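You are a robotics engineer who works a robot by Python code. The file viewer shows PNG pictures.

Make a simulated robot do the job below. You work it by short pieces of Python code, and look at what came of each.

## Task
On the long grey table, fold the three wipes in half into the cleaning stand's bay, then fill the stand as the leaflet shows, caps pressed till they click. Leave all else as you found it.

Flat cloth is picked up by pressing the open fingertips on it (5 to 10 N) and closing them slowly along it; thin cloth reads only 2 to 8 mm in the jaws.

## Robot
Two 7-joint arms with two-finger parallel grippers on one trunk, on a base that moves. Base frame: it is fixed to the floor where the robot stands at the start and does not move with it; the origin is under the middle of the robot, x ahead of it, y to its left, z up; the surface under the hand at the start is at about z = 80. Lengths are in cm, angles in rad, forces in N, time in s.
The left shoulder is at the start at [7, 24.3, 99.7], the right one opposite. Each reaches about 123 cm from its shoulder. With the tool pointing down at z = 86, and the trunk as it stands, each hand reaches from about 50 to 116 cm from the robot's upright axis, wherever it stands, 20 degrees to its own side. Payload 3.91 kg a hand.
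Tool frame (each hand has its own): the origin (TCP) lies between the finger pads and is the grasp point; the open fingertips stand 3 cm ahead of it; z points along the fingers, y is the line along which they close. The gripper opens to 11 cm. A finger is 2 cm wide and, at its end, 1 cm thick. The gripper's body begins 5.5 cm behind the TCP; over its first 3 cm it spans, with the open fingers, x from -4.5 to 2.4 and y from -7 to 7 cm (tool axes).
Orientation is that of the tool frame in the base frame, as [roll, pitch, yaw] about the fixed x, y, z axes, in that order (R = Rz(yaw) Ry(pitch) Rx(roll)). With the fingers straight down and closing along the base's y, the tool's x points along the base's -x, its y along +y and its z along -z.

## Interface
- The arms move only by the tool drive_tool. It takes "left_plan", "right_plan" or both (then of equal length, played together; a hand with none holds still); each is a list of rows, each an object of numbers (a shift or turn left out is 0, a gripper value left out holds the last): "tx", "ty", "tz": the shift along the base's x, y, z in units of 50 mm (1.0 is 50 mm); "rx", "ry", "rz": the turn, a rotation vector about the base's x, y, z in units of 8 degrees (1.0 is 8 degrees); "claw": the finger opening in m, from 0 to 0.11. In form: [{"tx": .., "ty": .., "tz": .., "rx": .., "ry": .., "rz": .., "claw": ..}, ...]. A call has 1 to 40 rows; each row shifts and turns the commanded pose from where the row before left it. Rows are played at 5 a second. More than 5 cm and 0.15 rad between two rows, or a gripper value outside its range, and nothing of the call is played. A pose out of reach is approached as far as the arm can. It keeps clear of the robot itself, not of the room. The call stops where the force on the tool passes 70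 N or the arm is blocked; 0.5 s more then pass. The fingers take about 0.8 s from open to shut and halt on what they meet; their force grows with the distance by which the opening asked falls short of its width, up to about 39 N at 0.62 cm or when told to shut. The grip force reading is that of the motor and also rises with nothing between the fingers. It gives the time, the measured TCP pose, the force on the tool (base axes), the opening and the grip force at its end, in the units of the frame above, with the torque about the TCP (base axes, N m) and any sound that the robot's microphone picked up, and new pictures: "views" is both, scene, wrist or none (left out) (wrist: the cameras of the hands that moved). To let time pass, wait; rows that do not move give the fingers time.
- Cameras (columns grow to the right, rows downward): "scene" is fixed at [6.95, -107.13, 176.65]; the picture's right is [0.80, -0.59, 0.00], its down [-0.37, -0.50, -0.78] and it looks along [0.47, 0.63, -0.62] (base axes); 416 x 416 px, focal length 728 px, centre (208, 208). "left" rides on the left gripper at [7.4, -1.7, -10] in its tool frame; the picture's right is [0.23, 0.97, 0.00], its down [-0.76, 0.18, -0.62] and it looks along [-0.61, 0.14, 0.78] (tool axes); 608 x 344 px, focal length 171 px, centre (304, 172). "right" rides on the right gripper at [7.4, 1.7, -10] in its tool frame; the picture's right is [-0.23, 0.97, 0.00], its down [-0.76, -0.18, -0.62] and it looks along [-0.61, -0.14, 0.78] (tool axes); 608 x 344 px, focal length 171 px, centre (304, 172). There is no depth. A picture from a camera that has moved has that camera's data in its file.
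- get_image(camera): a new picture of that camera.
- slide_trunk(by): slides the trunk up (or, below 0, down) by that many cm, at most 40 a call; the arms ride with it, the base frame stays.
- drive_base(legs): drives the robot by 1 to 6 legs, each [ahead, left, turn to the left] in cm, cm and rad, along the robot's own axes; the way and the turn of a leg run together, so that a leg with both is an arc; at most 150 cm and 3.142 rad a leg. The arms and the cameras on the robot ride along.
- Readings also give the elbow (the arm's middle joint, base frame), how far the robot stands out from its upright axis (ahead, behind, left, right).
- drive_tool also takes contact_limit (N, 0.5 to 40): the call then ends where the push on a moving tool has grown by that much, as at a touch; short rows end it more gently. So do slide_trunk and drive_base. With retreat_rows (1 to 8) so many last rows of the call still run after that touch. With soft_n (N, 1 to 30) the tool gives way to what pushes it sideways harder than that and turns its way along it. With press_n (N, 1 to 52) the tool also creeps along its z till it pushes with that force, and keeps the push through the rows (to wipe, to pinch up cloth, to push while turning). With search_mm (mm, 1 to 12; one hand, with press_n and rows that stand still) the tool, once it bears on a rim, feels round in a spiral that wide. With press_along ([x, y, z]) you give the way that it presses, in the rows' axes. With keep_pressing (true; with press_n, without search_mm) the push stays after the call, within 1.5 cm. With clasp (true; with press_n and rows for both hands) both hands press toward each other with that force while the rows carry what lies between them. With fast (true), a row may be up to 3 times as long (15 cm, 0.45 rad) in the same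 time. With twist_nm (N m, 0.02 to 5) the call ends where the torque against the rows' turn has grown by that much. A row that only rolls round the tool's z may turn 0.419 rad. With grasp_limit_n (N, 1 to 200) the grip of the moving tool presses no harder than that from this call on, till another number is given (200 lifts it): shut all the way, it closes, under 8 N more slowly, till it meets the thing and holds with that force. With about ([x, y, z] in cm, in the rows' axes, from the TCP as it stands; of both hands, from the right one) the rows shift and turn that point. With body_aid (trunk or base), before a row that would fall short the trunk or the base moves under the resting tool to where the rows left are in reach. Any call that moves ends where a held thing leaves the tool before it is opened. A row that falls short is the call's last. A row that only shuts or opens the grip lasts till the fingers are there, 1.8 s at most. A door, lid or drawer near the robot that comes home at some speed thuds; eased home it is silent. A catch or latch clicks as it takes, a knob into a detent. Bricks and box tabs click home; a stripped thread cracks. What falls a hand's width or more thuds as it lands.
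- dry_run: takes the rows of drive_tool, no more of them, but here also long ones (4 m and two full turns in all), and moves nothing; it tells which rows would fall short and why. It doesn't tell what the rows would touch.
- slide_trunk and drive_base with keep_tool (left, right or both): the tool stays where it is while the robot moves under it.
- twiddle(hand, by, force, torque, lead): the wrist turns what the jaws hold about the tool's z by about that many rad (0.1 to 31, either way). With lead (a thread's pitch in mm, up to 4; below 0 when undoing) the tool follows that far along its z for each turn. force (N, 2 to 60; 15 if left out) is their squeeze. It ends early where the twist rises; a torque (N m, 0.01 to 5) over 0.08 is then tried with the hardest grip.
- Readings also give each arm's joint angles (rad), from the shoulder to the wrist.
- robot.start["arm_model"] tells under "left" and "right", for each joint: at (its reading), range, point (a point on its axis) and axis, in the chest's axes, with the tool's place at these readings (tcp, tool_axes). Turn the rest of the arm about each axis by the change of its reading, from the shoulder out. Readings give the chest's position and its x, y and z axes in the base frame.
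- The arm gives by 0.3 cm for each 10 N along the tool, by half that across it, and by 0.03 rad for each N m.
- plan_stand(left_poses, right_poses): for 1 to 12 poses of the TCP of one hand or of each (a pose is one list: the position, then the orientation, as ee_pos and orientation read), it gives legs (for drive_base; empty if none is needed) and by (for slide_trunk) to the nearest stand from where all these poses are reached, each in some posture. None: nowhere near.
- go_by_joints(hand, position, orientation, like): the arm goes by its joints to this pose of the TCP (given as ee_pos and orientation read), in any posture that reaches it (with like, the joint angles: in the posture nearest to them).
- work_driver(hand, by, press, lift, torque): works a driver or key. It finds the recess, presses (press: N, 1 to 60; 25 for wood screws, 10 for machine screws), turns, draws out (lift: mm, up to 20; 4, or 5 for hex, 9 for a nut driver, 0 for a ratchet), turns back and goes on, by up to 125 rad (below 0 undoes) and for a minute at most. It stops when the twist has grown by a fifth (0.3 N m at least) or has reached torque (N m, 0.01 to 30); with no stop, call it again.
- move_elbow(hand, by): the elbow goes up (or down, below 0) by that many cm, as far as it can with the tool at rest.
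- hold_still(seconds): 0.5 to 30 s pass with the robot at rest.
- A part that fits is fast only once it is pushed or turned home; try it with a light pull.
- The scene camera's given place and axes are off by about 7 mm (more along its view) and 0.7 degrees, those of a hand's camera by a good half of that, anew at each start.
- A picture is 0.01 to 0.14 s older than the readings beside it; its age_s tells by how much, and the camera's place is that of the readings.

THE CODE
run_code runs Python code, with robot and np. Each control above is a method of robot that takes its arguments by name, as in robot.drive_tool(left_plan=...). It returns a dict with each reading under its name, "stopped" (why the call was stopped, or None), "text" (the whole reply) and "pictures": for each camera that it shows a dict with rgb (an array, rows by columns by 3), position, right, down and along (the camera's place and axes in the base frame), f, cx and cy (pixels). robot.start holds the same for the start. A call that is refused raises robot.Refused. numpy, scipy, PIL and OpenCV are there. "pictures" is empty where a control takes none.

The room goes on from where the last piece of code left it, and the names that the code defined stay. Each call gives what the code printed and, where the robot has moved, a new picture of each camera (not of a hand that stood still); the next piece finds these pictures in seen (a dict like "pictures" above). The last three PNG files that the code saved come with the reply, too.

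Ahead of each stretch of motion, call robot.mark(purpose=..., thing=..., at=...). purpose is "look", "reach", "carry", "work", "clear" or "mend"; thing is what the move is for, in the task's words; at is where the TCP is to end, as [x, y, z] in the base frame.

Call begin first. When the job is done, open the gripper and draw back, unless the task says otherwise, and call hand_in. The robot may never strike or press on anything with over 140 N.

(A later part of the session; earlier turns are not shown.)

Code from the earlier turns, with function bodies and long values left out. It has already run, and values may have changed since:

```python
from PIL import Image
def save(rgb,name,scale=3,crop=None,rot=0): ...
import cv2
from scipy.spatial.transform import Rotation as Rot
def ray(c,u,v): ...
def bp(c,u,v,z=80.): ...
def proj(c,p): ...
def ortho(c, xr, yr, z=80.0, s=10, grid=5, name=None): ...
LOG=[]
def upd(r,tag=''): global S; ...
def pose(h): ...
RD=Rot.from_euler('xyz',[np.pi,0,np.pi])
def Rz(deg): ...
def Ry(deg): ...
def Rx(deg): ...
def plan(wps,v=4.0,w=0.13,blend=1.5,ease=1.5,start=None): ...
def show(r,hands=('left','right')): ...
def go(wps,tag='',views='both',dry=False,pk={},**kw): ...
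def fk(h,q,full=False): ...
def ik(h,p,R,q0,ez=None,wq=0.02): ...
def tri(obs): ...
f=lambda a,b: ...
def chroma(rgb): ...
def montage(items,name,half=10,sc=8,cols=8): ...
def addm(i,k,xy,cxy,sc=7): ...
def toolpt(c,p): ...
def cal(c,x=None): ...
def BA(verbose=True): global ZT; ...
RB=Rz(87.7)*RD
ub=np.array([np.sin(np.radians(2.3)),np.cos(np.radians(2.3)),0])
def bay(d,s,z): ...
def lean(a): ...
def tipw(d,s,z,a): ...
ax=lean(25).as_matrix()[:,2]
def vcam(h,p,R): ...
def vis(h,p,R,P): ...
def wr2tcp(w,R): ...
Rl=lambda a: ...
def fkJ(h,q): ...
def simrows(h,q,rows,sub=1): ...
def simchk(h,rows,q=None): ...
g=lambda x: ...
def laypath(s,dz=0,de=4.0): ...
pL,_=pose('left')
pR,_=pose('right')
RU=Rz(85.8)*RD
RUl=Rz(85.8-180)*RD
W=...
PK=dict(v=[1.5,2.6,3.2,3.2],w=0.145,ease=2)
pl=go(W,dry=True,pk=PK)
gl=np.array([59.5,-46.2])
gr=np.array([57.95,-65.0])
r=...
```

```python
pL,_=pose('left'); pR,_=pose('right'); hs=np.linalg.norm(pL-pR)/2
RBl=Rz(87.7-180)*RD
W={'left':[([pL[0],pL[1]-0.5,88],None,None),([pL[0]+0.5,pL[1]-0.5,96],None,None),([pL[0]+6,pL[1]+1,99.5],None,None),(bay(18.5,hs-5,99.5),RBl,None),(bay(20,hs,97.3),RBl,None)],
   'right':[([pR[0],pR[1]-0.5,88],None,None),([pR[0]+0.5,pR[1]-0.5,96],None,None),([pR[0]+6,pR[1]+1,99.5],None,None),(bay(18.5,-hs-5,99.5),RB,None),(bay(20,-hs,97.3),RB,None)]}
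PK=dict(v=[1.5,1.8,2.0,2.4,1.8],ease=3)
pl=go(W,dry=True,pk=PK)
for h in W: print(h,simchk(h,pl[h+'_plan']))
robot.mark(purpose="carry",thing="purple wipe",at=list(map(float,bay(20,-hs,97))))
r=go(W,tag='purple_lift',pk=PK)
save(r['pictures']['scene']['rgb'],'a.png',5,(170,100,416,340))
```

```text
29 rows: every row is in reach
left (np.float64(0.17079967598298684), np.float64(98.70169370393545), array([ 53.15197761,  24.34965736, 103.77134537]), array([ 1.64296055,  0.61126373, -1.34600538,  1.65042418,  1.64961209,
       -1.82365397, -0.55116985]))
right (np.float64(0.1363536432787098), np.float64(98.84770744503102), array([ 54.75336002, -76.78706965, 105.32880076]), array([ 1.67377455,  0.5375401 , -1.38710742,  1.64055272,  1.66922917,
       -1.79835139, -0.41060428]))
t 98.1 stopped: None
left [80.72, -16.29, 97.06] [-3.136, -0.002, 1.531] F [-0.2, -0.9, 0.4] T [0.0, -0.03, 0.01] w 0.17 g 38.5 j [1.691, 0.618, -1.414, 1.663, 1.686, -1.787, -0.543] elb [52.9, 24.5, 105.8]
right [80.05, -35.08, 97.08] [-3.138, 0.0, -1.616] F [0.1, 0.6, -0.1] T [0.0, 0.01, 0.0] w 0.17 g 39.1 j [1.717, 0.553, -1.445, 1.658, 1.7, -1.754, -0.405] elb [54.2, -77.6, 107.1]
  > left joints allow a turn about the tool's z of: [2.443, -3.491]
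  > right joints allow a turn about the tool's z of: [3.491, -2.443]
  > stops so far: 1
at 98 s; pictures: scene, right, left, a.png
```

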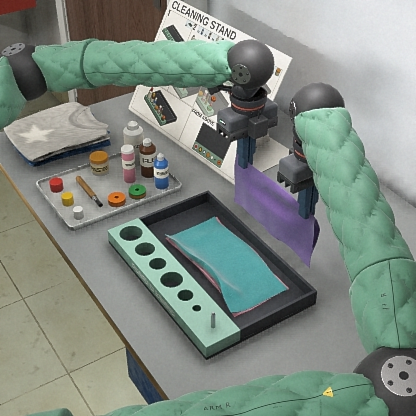

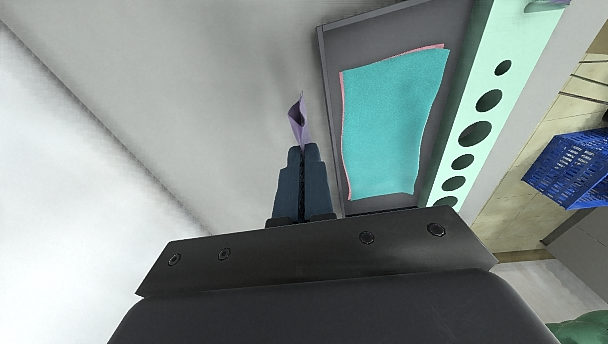

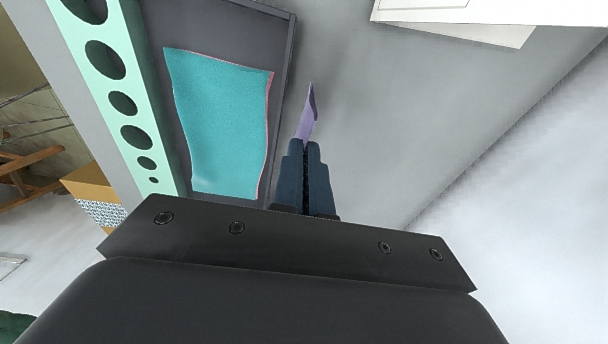

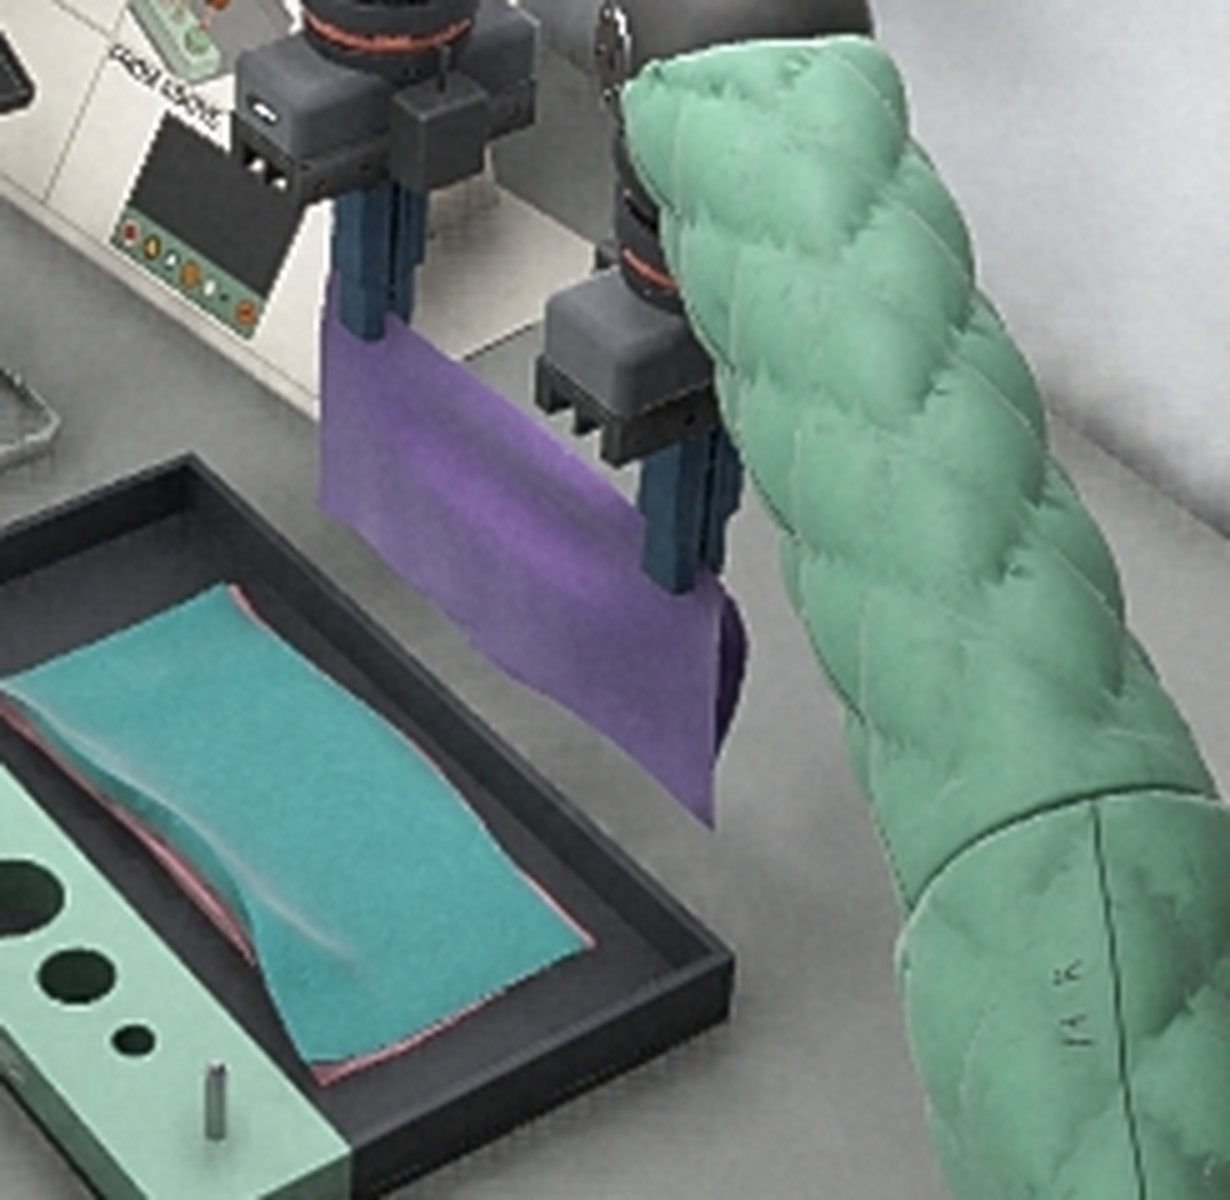

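```python
FL=Rot.from_rotvec([0,0,np.pi])
W={'left':[(p,R*FL,c) for p,R,c in laypath(hs,0.65,4.3)],'right':laypath(-hs,0.65,4.3)}
pl=plan(W,v=1.3,ease=2.5)
for h in W: print(h,simchk(h,pl[h+'_plan']))
assert simchk('left',pl['left_plan'])[1]>98
robot.mark(purpose="carry",thing="purple wipe into the bay",at=list(map(float,W['right'][-1][0])))
r=go(W,tag='purple_lay',pk=dict(v=1.3,ease=2.5))
```

```text
left (np.float64(0.20607479382261706), np.float64(99.99401949615982), array([46.22783589, 34.43989085, 99.9940195 ]), array([ 1.58239182,  0.83908099, -1.49480112,  2.30719521,  1.19147466,
       -1.56421926, -0.15099374]))
right (np.float64(0.23567361604547665), np.float64(103.18220223059308), array([ 50.99883992, -83.46864624, 103.18220223]), array([ 1.64687205,  0.69189031, -1.56202794,  2.27759638,  1.20444851,
       -1.59916372,  0.04657148]))
t 102.8 stopped: None
left [63.85, -15.65, 85.54] [2.702, 0.0, 1.529] F [0.2, -0.3, -0.1] T [0.0, 0.04, 0.0] w 0.17 g 39.0 j [1.574, 0.836, -1.489, 2.3, 1.187, -1.564, -0.157] elb [46.1, 33.8, 100.0]
right [63.04, -34.43, 85.6] [-2.705, 0.0, -1.606] F [0.1, 0.3, -0.1] T [-0.01, 0.04, 0.01] w 0.2 g 38.5 j [1.646, 0.696, -1.564, 2.272, 1.204, -1.59, 0.033] elb [50.6, -84.1, 102.9]
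  > left joints allow a turn about the tool's z of: [2.967, -3.316]
  > right joints allow a turn about the tool's z of: [3.142, -3.142]
  > stops so far: 1
at 103 s; pictures: scene, right, left
```

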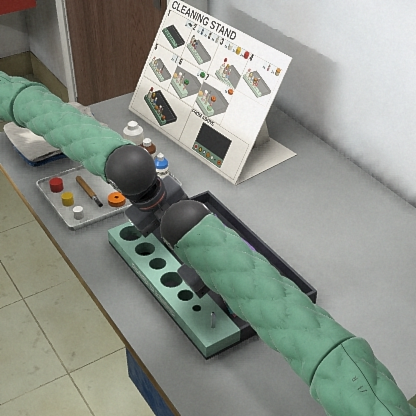

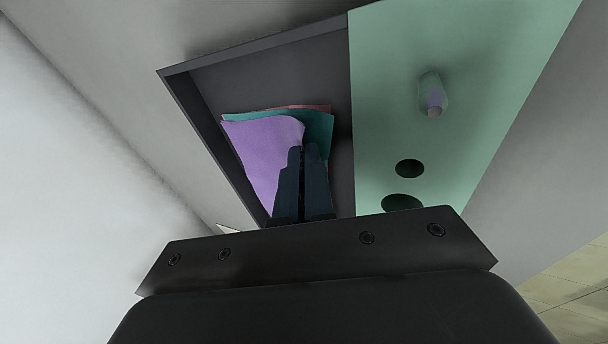

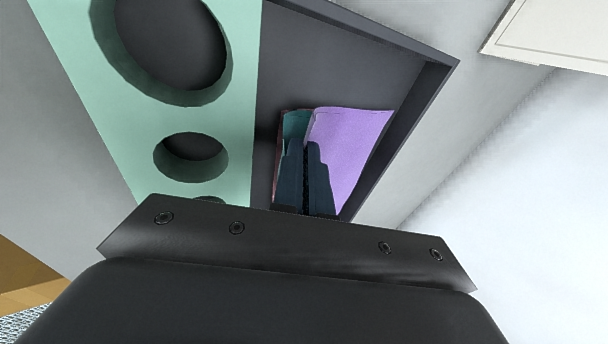

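```python
robot.mark(purpose="clear",thing="purple wipe",at=list(map(float,bay(4,-12,95))))
rows=[{'claw':0.019}]
r=upd(robot.drive_tool(left_plan=rows,right_plan=rows))
pL,_=pose('left'); pR,_=pose('right')
W={'left':[(pL-4*ax,lean(25)*FL,None),(bay(2,13,98),Rz(-70)*RD,6)],'right':[(pR-4*ax,lean(25),None),(bay(3,-11,95),RB,None)]}
PK=dict(v=[1.5,3],ease=2)
pl=plan(W,**PK)
for h in W: print(h,simchk(h,pl[h+'_plan']))
r=go(W,tag='purple_clear',pk=PK)
save(LOG[-3]['rgb'],'a.png',8,(140,190,320,340))
ortho(cal(LOG[-2]),(50,84),(-48,0),z=81.3,s=25,grid=2,name='b.png')
```

```text
left (np.float64(0.19570673514210757), np.float64(99.80993097381676), array([ 45.8463213 ,  34.20814656, 105.26375226]), array([ 1.70391226,  0.83059052, -1.35209231,  2.09667072,  1.80371934,
       -1.79906102,  0.08310347]))
right (np.float64(0.22402226425658434), np.float64(103.24406634474599), array([ 50.34308027, -83.51676425, 106.59634318]), array([ 1.71283136,  0.6932073 , -1.42643058,  2.07609531,  1.77459039,
       -1.71845693, -0.13098994]))
t 105.6 stopped: None
left [62.89, -11.9, 98.02] [3.14, 0.002, 1.915] F [-0.1, -0.1, 0.0] T [0.02, -0.02, 0.0] w 6.03 g 0.0 j [1.712, 0.836, -1.361, 2.101, 1.806, -1.789, 0.077] elb [45.5, 33.9, 105.9]
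right [62.96, -35.99, 95.05] [-3.14, -0.002, -1.611] F [0.1, -0.1, 0.2] T [-0.01, 0.02, 0.01] w 1.88 g 0.0 j [1.702, 0.691, -1.414, 2.079, 1.768, -1.73, -0.122] elb [50.4, -84.0, 106.0]
  > left joints allow a turn about the tool's z of: [2.967, -2.967]
  > right joints allow a turn about the tool's z of: [3.142, -2.793]
  > stops so far: 1
at 106 s; pictures: scene, right, left, a.png, b.png
```

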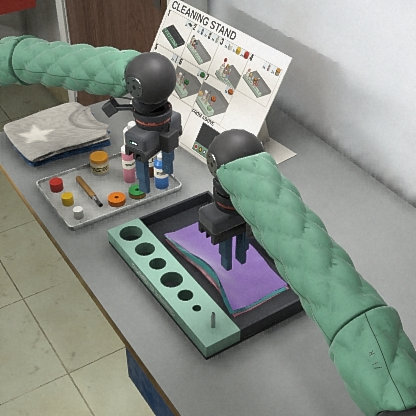

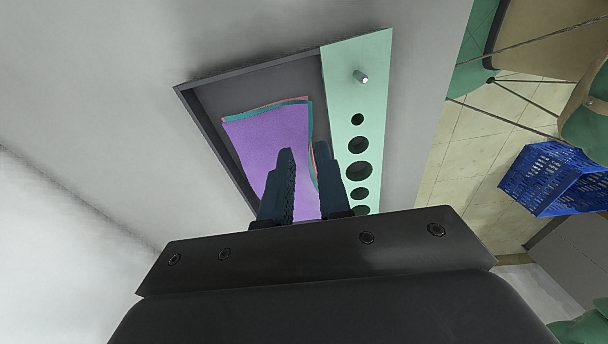

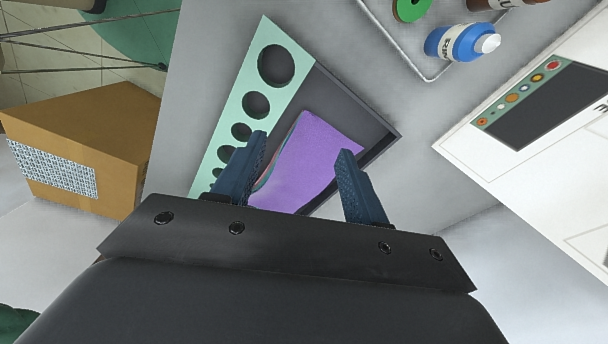

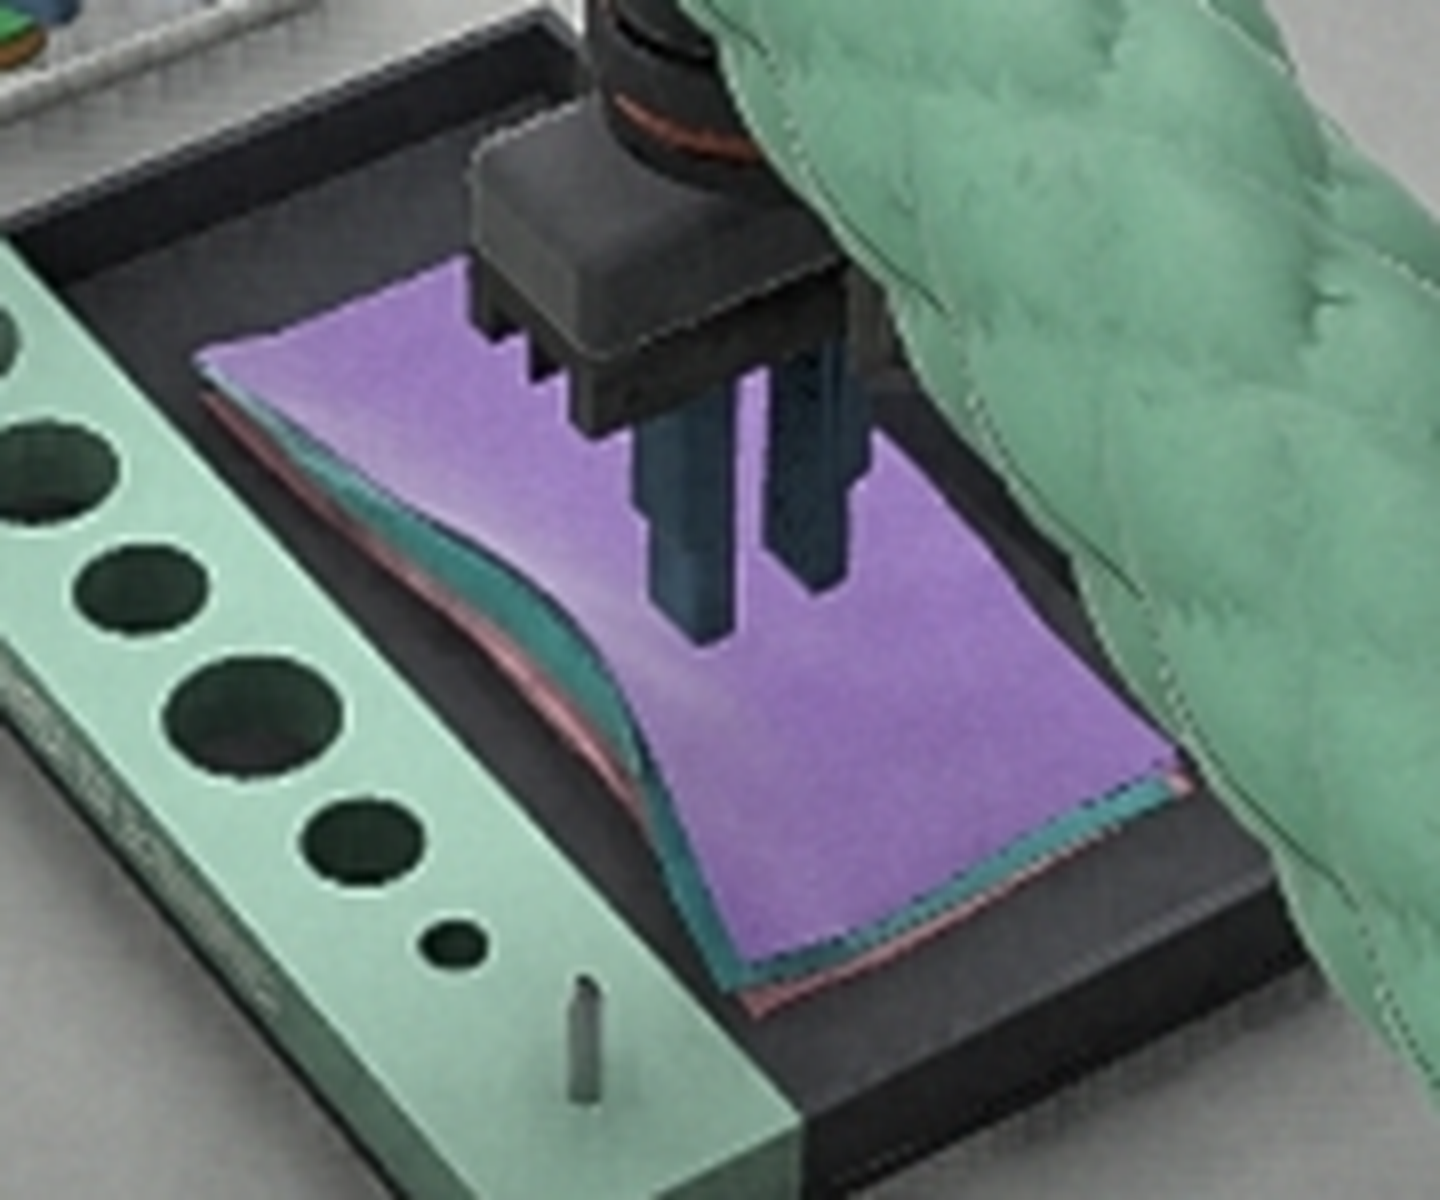

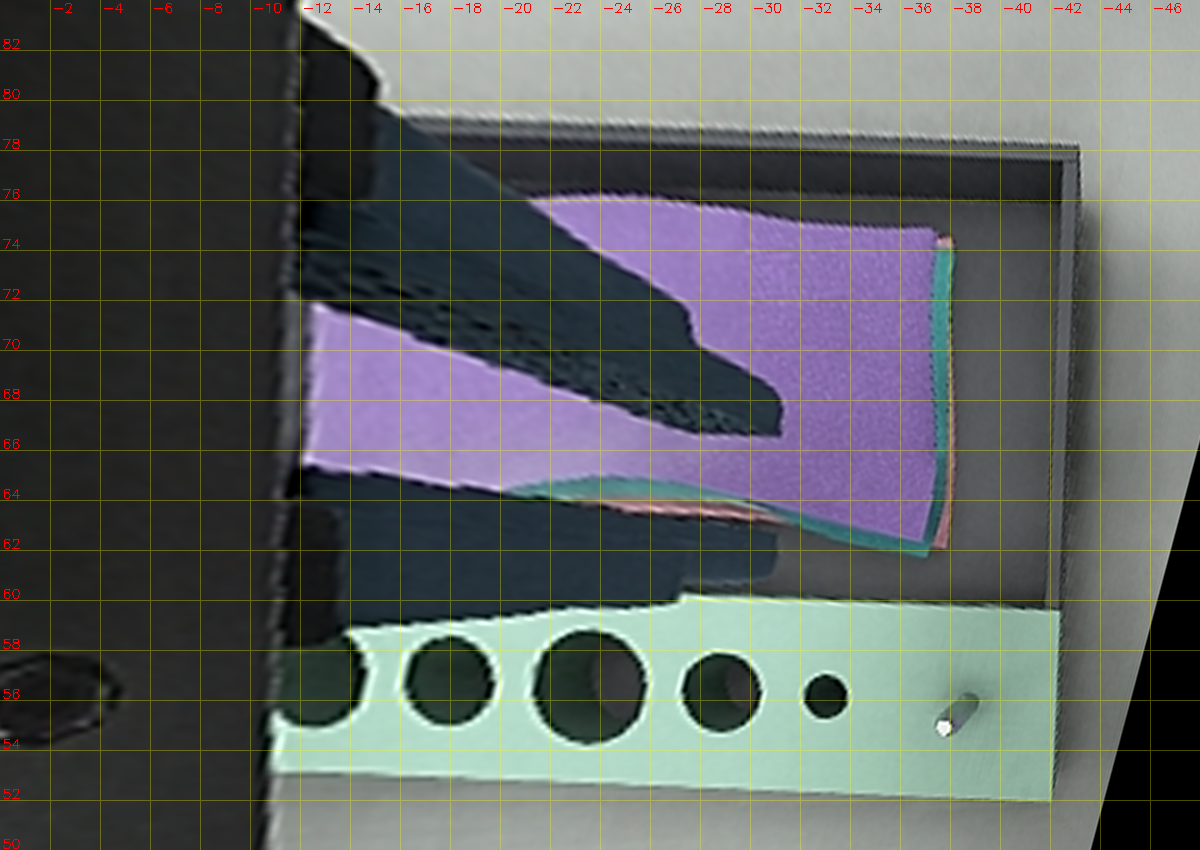

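```python
cs,cr,cl=[cal(LOG[i]) for i in (-3,-2,-1)]
for z in (82,82.5,83,83.5,84):
    p=bp(cs,210,266.3,z); q=bp(cr,*proj(cr,[65,-25,81.3]),z); print(z,p.round(1),q.round(1))
for i,d in enumerate(LOG[26:],26): print(i,d['cam'],d['tag'],end=' | ')
# average of still scene pictures showing the tray
ids=[i for i in (0,3,4,7)]
avg=np.mean([LOG[i]['rgb'].astype(float) for i in ids],0); SC=cal(LOG[0]); SC['rgb']=avg.astype(np.uint8)
def grid(c,crop,sc,name,step=10,gamma=1):
    im=np.ascontiguousarray(c['rgb']).astype(np.uint8)
    if gamma!=1: im=(255*(im/255.)**gamma).astype(np.uint8)
    im=np.array(Image.fromarray(im).crop(crop).resize(((crop[2]-crop[0])*sc,(crop[3]-crop[1])*sc),Image.BICUBIC))
    for u in range(-(-crop[0]//step)*step,crop[2],step):
        cv2.line(im,((u-crop[0])*sc,0),((u-crop[0])*sc,8),(255,0,0),1); cv2.putText(im,str(u),((u-crop[0])*sc+2,18),0,0.4,(255,0,0),1)
    for v in range(-(-crop[1]//step)*step,crop[3],step):
        cv2.line(im,(0,(v-crop[1])*sc),(8,(v-crop[1])*sc),(255,0,0),1); cv2.putText(im,str(v),(10,(v-crop[1])*sc+4),0,0.4,(255,0,0),1)
    if name: Image.fromarray(im).save(name)
    return im
grid(SC,(30,110,190,235),10,'a.png')
grid(cl,(380,0,560,90),8,'b.png')
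```

```text
82 [ 65.6 -25.6  82. ] [ 64.9 -25.6  82. ]
82.5 [ 65.2 -26.1  82.5] [ 64.8 -26.   82.5]
83 [ 64.9 -26.5  83. ] [ 64.7 -26.4  83. ]
83.5 [ 64.6 -26.9  83.5] [ 64.6 -26.8  83.5]
84 [ 64.3 -27.4  84. ] [ 64.5 -27.2  84. ]
26 left pink_clear | 27 scene teal_down | 28 right teal_down | 29 left teal_down | 30 scene teal_pinch | 31 right teal_pinch | 32 left teal_pinch | 33 right teal_pinch2 | 34 left teal_pinch2 | 35 right teal_re | 36 left teal_re | 37 right teal_pinch3 | 38 left teal_pinch3 | 39 scene teal_l1 | 40 right teal_l1 | 41 left teal_l1 | 42 scene teal_lift | 43 right teal_lift | 44 left teal_lift | 45 scene teal_lay | 46 right teal_lay | 47 left teal_lay | 48 scene purple_hover | 49 right purple_hover | 50 left purple_hover | 51 scene purple_pinch | 52 right purple_pinch | 53 left purple_pinch | 54 scene purple_lift | 55 right purple_lift | 56 left purple_lift | 57 scene purple_lay | 58 right purple_lay | 59 left purple_lay | 60 scene purple_clear | 61 right purple_clear | 62 left purple_clear |
at 106 s; pictures: a.png, b.png
```

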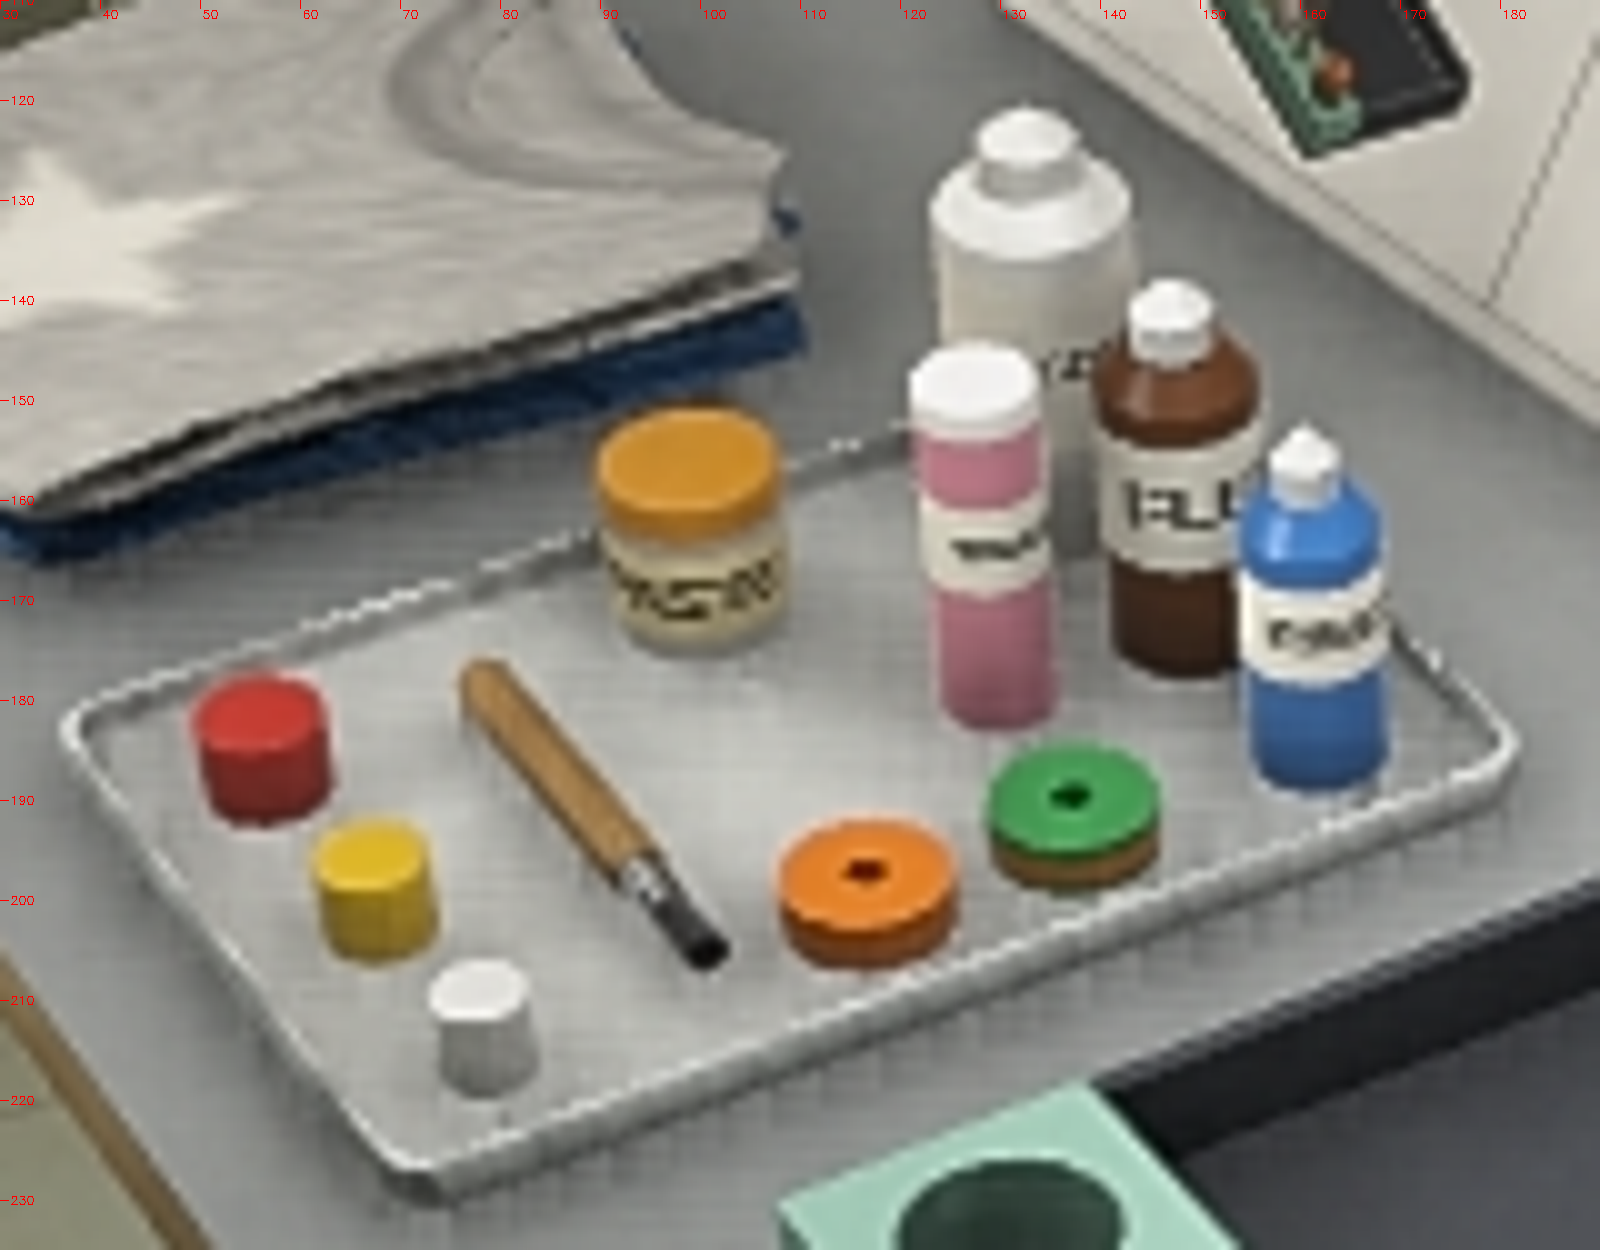

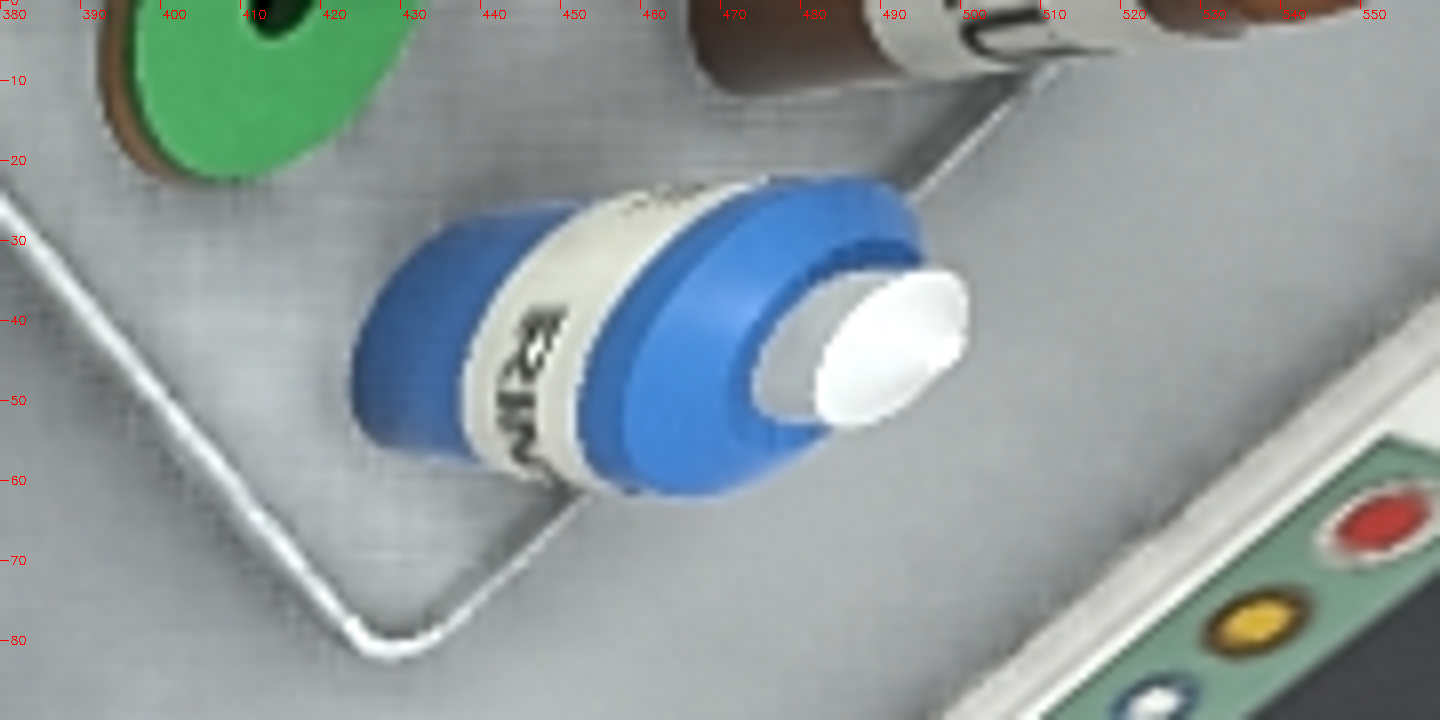

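```python
OB={}
for k,b,t,wpx in [('red',(56.7,188.3),(56,181.3),13.5),('yellow',(67.8,202.3),(67.2,195.5),12),('wcap',(78.8,216.2),(78,209.2),10),('blue',(162,184.5),(160.5,152.5),14),('brown',(148.8,173),(147,138),16.5),
   ('white',(134.5,160.5),(132.7,120.8),20),('pink',(129.8,179),(127.5,148),12),('jar',(100,169.5),(98.7,156),18.5),('green',(137.7,194),(137.3,189.7),17.3),('orange',(116.9,201.5),(116.7,197.3),17.7)]:
    p=bp(SC,*b,80.3); zs=np.arange(80,96,0.05); z=zs[np.argmin([abs(proj(SC,[p[0],p[1],z])[1]-t[1]) for z in zs])]
    dd=(p-SC['position'])@SC['along']; OB[k]=[p[0],p[1],z,wpx*dd/728]; print(k,np.round(OB[k],2))
print(bp(SC,77.8,177.5,80.9),bp(SC,101.2,205.5,80.9))
```

```text
red [53.82 15.72 82.2   2.96]
yellow [53.51  9.81 82.15  2.57]
wcap [53.22  4.22 82.15  2.09]
blue [73.39  3.45 88.8   3.1 ]
brown [73.31  8.84 89.7   3.73]
white [73.24 14.96 91.    4.62]
pink [68.65  9.36 88.6   2.68]
jar [65.02 16.45 84.    4.2 ]
green [67.22  3.61 81.45  3.76]
orange [62.21  3.93 81.45  3.8 ]
[59.14037724 15.84920103 80.9       ] [58.46890697  3.97392566 80.9       ]
at 106 s; pictures: none, as the robot has not moved
```

```python
RL=Rz(-90)*RD
W={'left':[([68,2,101],Rz(-80)*RD,6.5),([72.5,13,101],RL,7)],'right':[([65.4,-27,90],RB,0),([65.5,-26.2,86.6],RB,0)]}
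PK=dict(v=3,ease=2)
pl=plan(W,**PK)
for h in W: print(h,simchk(h,pl[h+'_plan']))
robot.mark(purpose="reach",thing="the wipes' fold (right hand), white bottle (left hand)",at=[65.5,-26.2,86.6])
r=go(W,tag='white_hover',pk=PK)
robot.mark(purpose="work",thing="the wipes' fold",at=[65.5,-26.2,84.2])
r=upd(robot.drive_tool(right_plan=[{}]*11,press_n=6,views='both'),'pat'); show(r,['right'])
```

```text
left (np.float64(0.1107591704564852), np.float64(103.68944925276398), array([ 34.89380317,  43.13250708, 103.68944925]), array([ 1.69666815,  1.0940005 , -1.3253803 ,  1.81788011,  1.71591349,
       -1.89637083, -0.81267774]))
right (np.float64(0.2802573861712532), np.float64(102.50258385381099), array([ 55.96943296, -74.85873511, 102.50258385]), array([ 1.61951274,  0.50737992, -1.4966599 ,  1.97781899,  1.64026839,
       -1.64275934, -0.05874703]))
t 108.3 stopped: None
left [72.51, 13.02, 100.97] [-3.142, -0.002, 1.578] F [-0.2, 0.2, 0.1] T [-0.01, -0.04, 0.0] w 7.02 g 0.0 j [1.705, 1.093, -1.333, 1.822, 1.716, -1.895, -0.803] elb [34.8, 42.6, 104.2]
right [65.47, -26.14, 86.63] [-3.14, -0.003, -1.611] F [0.1, 0.1, 0.2] T [-0.02, 0.01, 0.01] w 0.0 g 30.3 j [1.627, 0.51, -1.501, 1.977, 1.644, -1.639, -0.061] elb [55.8, -75.5, 102.6]
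  > left joints allow a turn about the tool's z of: [2.094, -3.84]
  > right joints allow a turn about the tool's z of: [3.142, -2.793]
  > stops so far: 1
t 110.6 stopped: None
right [65.5, -26.13, 85.27] [-3.14, -0.002, -1.611] F [0.2, 0.7, 5.6] T [0.03, 0.01, 0.01] w 0.0 g 30.5 j [1.611, 0.511, -1.51, 1.979, 1.625, -1.628, -0.063] elb [55.8, -75.5, 101.7]
  > right joints allow a turn about the tool's z of: [2.967, -2.793]
  > stops so far: 1
at 111 s; pictures: scene, right, left
```

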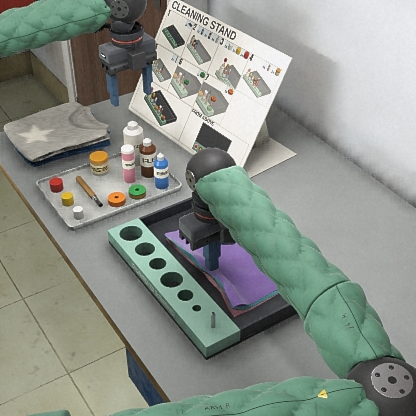

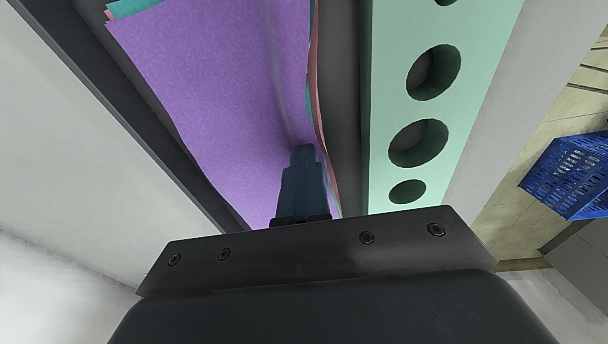

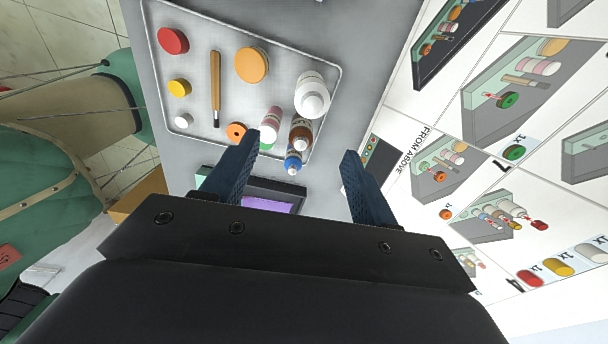

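```python
pR,_=pose('right')
W={'right':[(pR+[0,0,5],RB,None),([63,-42,97],Rz(60)*RD,None),([60,-69.5,99],RD,None)]}
PK=dict(v=[2,3.2,3.2],ease=2)
pl=go(W,dry=True,pk=PK); print(simchk('right',pl['right_plan']))
assert simchk('right',pl['right_plan'])[1]>99
robot.mark(purpose="mend",thing="green shirt",at=[60,-69.5,99])
r=go(W,tag='shirt_hover',pk=PK)
a=ortho(cal(LOG[1]),(36,90),(-120,-60),z=81.5,s=14,grid=2); b=ortho(cal(LOG[-1]),(36,90),(-120,-60),z=81.5,s=14,grid=2)
Image.fromarray(np.hstack([a,b])).save('a.png')
save(LOG[-2]['rgb'],'b.png',8,(140,190,320,340))
```

```text
19 rows: every row is in reach
(np.float64(0.1660537769352204), np.float64(102.28504564330903), array([  24.81888232, -102.4398732 ,  104.83721896]), array([ 1.80648726,  1.28904242, -1.44570368,  2.0985659 ,  1.8119151 ,
       -1.84107622,  0.84359914]))
t 115.4 stopped: None
right [60.0, -69.52, 98.73] [-3.14, 0.005, -3.138] F [0.0, 0.0, 0.1] T [0.0, 0.0, 0.02] w 0.0 g 30.4 j [1.796, 1.288, -1.429, 2.107, 1.803, -1.834, 0.846] elb [24.8, -103.2, 104.0]
  > right joints allow a turn about the tool's z of: [2.094, -3.84]
  > stops so far: 1
at 115 s; pictures: scene, right, a.png, b.png
```

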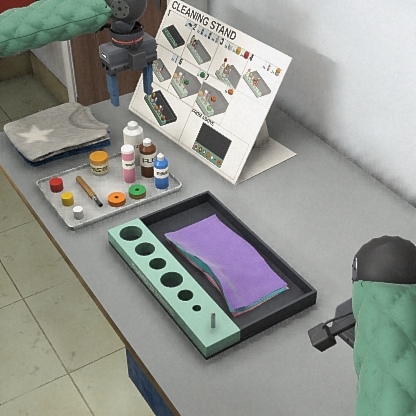

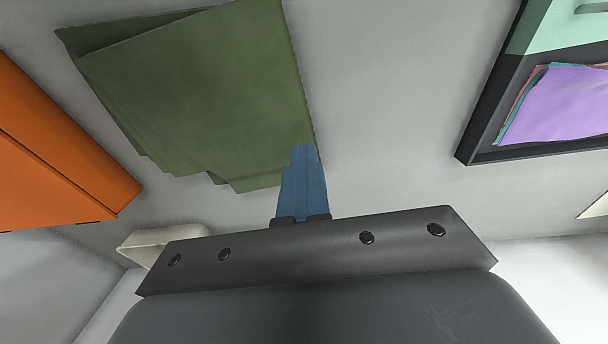

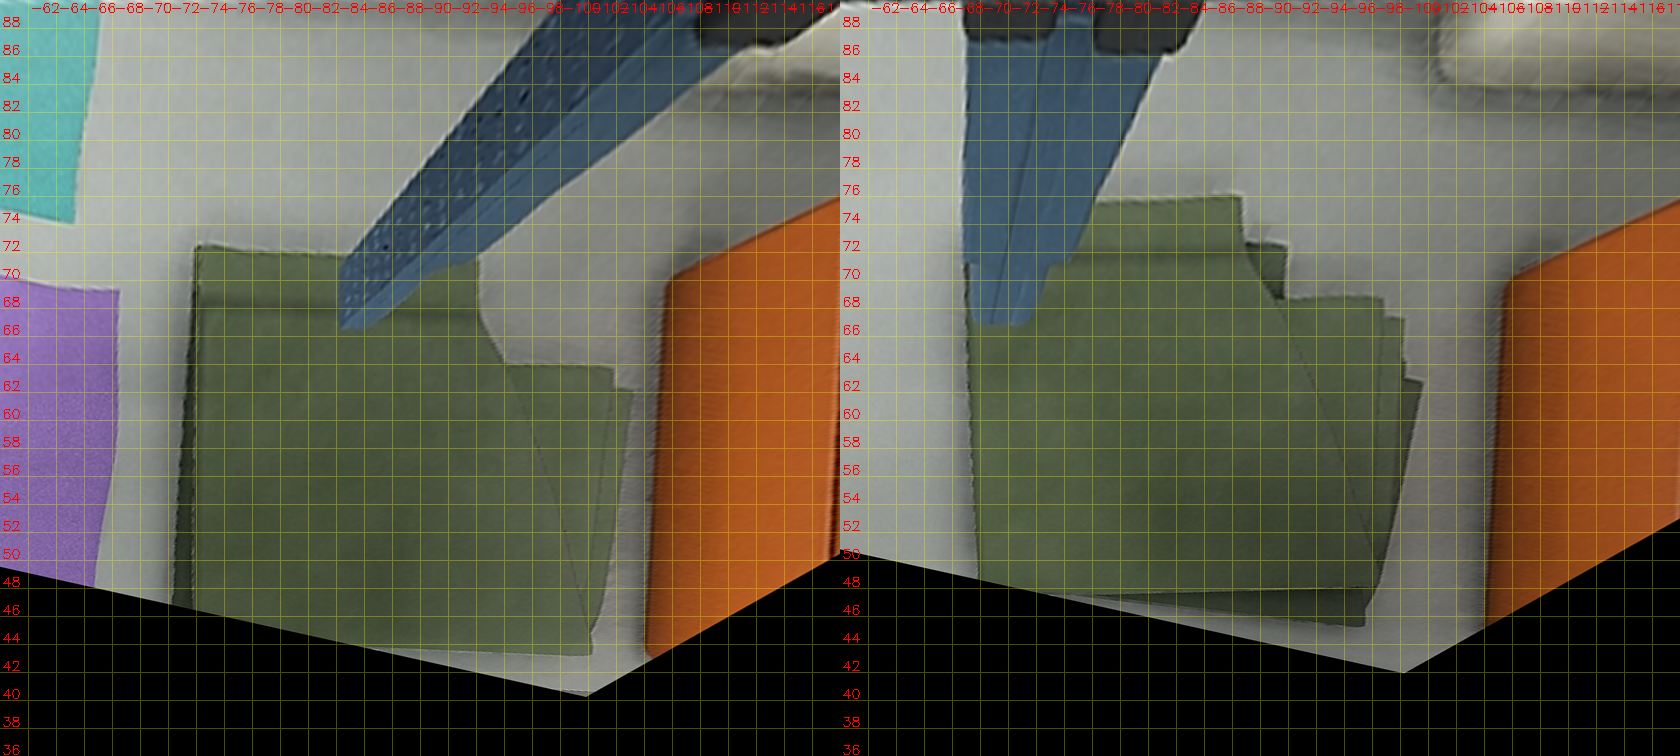

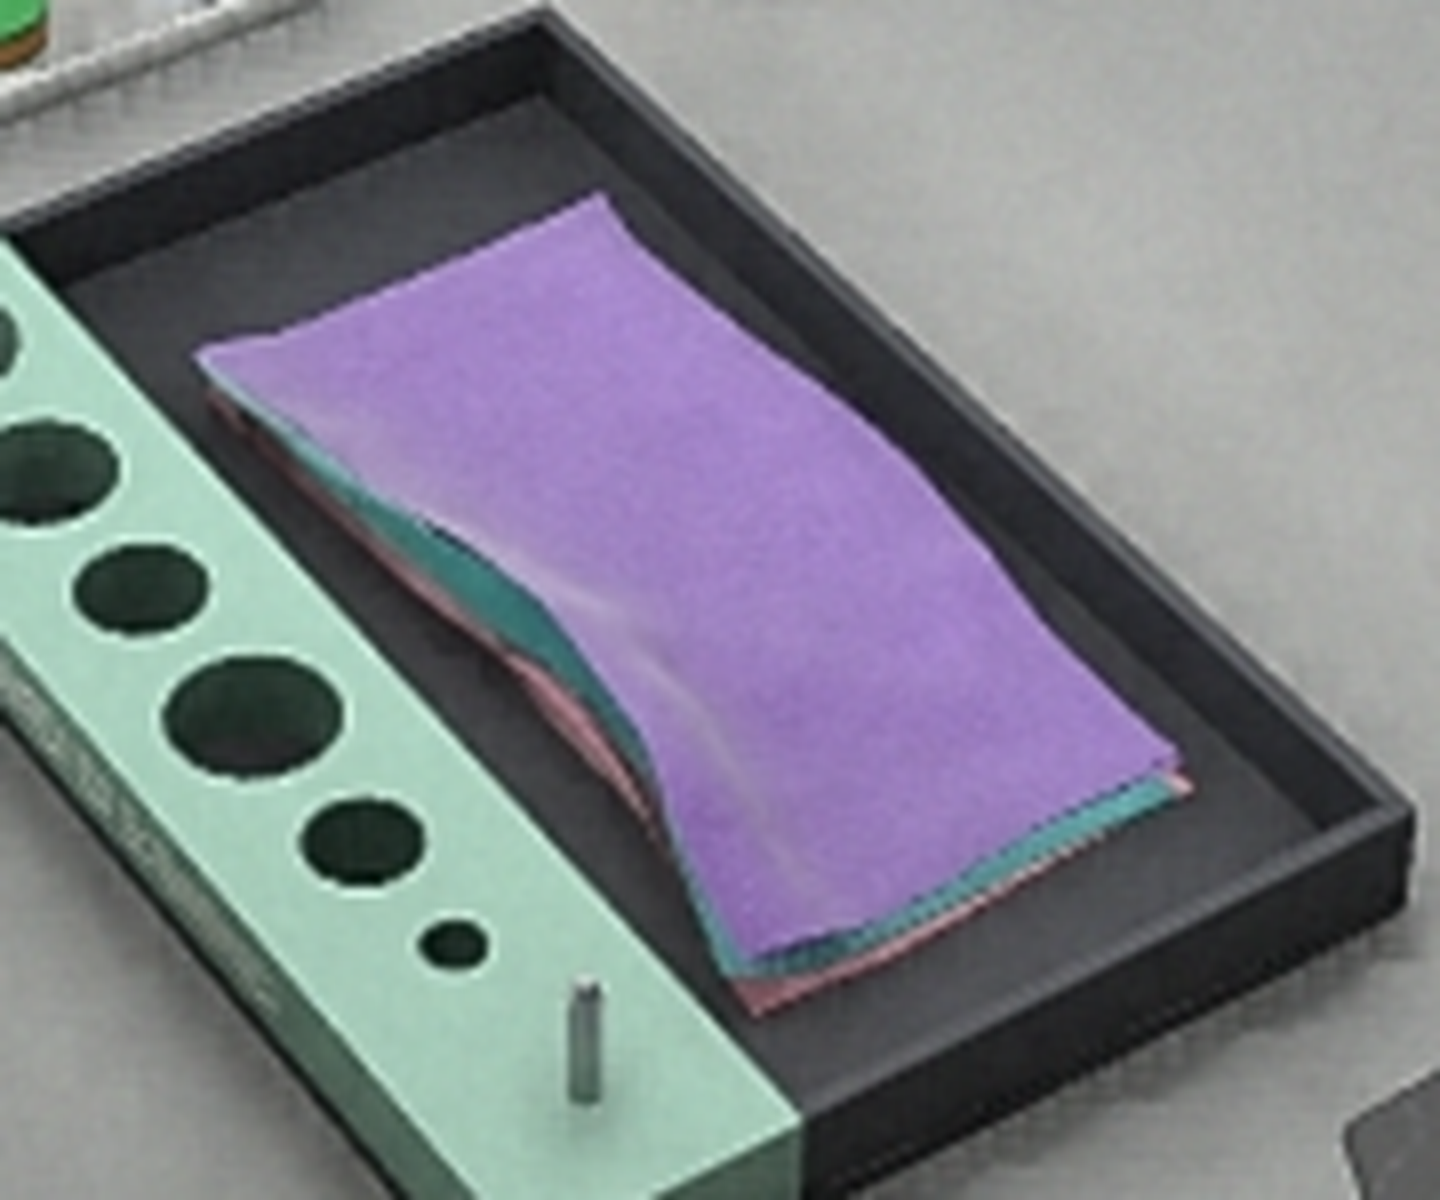

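```python
x,e=tri([(cal(LOG[49]),(163,111)),(cal(LOG[52]),(87,184))]); print('now',x.round(2),e)
x0,e=tri([(cal(LOG[5]),(229.7,50.5)),(cal(LOG[8]),(242.5,101.5)),(cal(LOG[1]),(297,171))]); print('was',x0.round(2),e)
x1,e=tri([(cal(LOG[49]),(391.5,15.5)),(cal(LOG[52]),(476,54))]); print('near-left now',x1.round(2),e)
for nm,a,b in [('near right',(29.5,33.5),(74,60))]:
    print(nm,bp(cal(LOG[1]),*a,x[2]).round(1),bp(cal(LOG[-1]),*b,x[2]).round(1))
```

```text
now [ 74.53 -68.74  82.66] [0.07, 0.07]
was [ 71.76 -73.95  82.11] [0.06, 0.03, 0.05]
near-left now [ 48.31 -69.69  83.02] [0.03, 0.03]
near right [  43.6 -100.7   82.7] [ 48.3 -96.7  82.7]
at 115 s; pictures: none, as the robot has not moved
```

```python
R45=Rz(47)*RD; cn=np.array([74.5,-68.7,0]); ubk=np.array([0.68,0.73,0])
p0=cn+0.8*ubk
W={'right':[(p0+[0.5,0.5,91],R45,4),(p0+[0,0,84.1],R45,4)]}
PK=dict(v=[3.2,2],ease=2)
pl=plan(W,**PK); print(simchk('right',pl['right_plan']))
assert simchk('right',pl['right_plan'])[1]>97
robot.mark(purpose="mend",thing="green shirts back in place",at=list(map(float,cn-ubk+[-3.4,-4.4,84.1])))
r=go(W,tag='shirt_down',pk=PK,views='none')
pe=cn-1.0*ubk+[-3.4,-4.4,84.1]
r=go({'right':[(pe,R45,None)]},tag='shirt_push',pk=dict(v=0.8,ease=1),contact_limit=20)
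```

```text
(np.float64(0.17850383159698424), np.float64(100.5282810354902), array([ 34.55674752, -98.35770651, 100.52828104]), array([ 1.59444413,  1.09957547, -1.51900282,  1.83504012,  1.60191251,
       -1.62569804, -0.08794757]))
t 118.3 stopped: None
right [75.01, -68.12, 84.12] [3.138, -0.003, -2.325] F [-0.1, 0.0, 0.0] T [-0.01, 0.0, 0.01] w 4.0 g 0.1 j [1.611, 1.098, -1.539, 1.833, 1.604, -1.628, -0.082] elb [34.7, -98.7, 100.7]
  > right joints allow a turn about the tool's z of: [2.967, -2.793]
  > stops so far: 1
t 121.7 stopped: None
right [70.53, -73.79, 84.22] [3.138, 0.0, -2.325] F [2.5, 2.2, 1.4] T [-0.01, -0.02, 0.01] w 4.0 g 0.2 j [1.597, 1.227, -1.517, 1.901, 1.602, -1.637, -0.145] elb [28.5, -101.9, 100.2]
  > right joints allow a turn about the tool's z of: [3.142, -2.793]
  > stops so far: 1
at 122 s; pictures: scene, right
```

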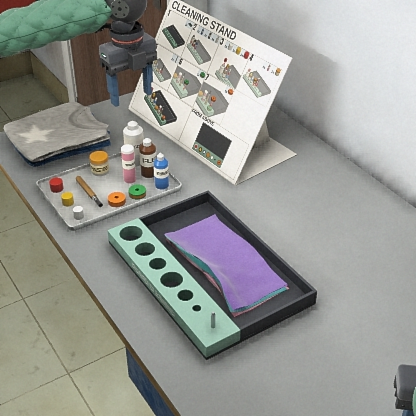

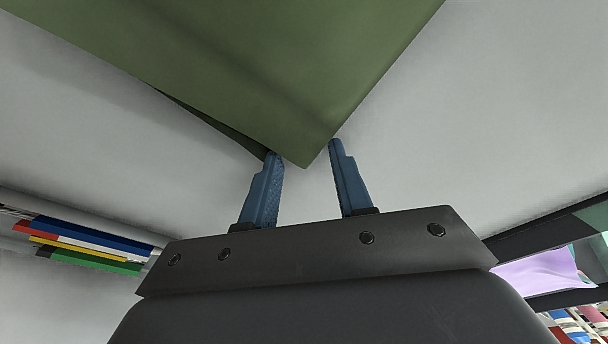

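```python
pR,_=pose('right')
W={'right':[(pR+1.5*ubk+[0,0,1],R45,None),(pR+1.5*ubk+[0,0,7],Rz(35)*RD,None),([63,-70,98.5],RD,None)]}
robot.mark(purpose="clear",thing="green shirts",at=[63,-70,98.5])
PK=dict(v=[1.5,2.5,3],ease=2)
print(simchk('right',plan(W,**PK)['right_plan']))
r=go(W,tag='shirt_done',pk=PK)
a=ortho(cal(LOG[1]),(36,90),(-120,-60),z=82.5,s=14,grid=2); b=ortho(cal(LOG[-1]),(36,90),(-120,-60),z=82.5,s=14,grid=2)
Image.fromarray(np.hstack([a,b])).save('a.png')
iw=[i for i,d in enumerate(LOG) if d['cam']=='left' and d['tag']=='white_hover'][0]; print(iw)
grid(LOG[iw],(135,0,350,200),7,'b.png')
save(LOG[iw]['rgb'],'c.png',5,(340,0,608,310),rot=90)
```

```text
(np.float64(0.16457543451796552), np.float64(100.56828262495145), array([  26.83380389, -101.94026239,  104.4956982 ]), array([ 1.77828951,  1.24866276, -1.43179183,  2.03441349,  1.78028778,
       -1.84255457,  0.81440654]))
t 124.1 stopped: None
right [62.96, -70.15, 98.42] [-3.136, 0.002, -3.136] F [0.0, -0.1, 0.3] T [0.01, 0.0, 0.02] w 4.0 g 0.0 j [1.787, 1.257, -1.445, 2.042, 1.775, -1.829, 0.808] elb [26.5, -102.5, 104.3]
  > right joints allow a turn about the tool's z of: [2.094, -3.84]
  > stops so far: 1
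65
at 124 s; pictures: scene, right, a.png, b.png, c.png
```

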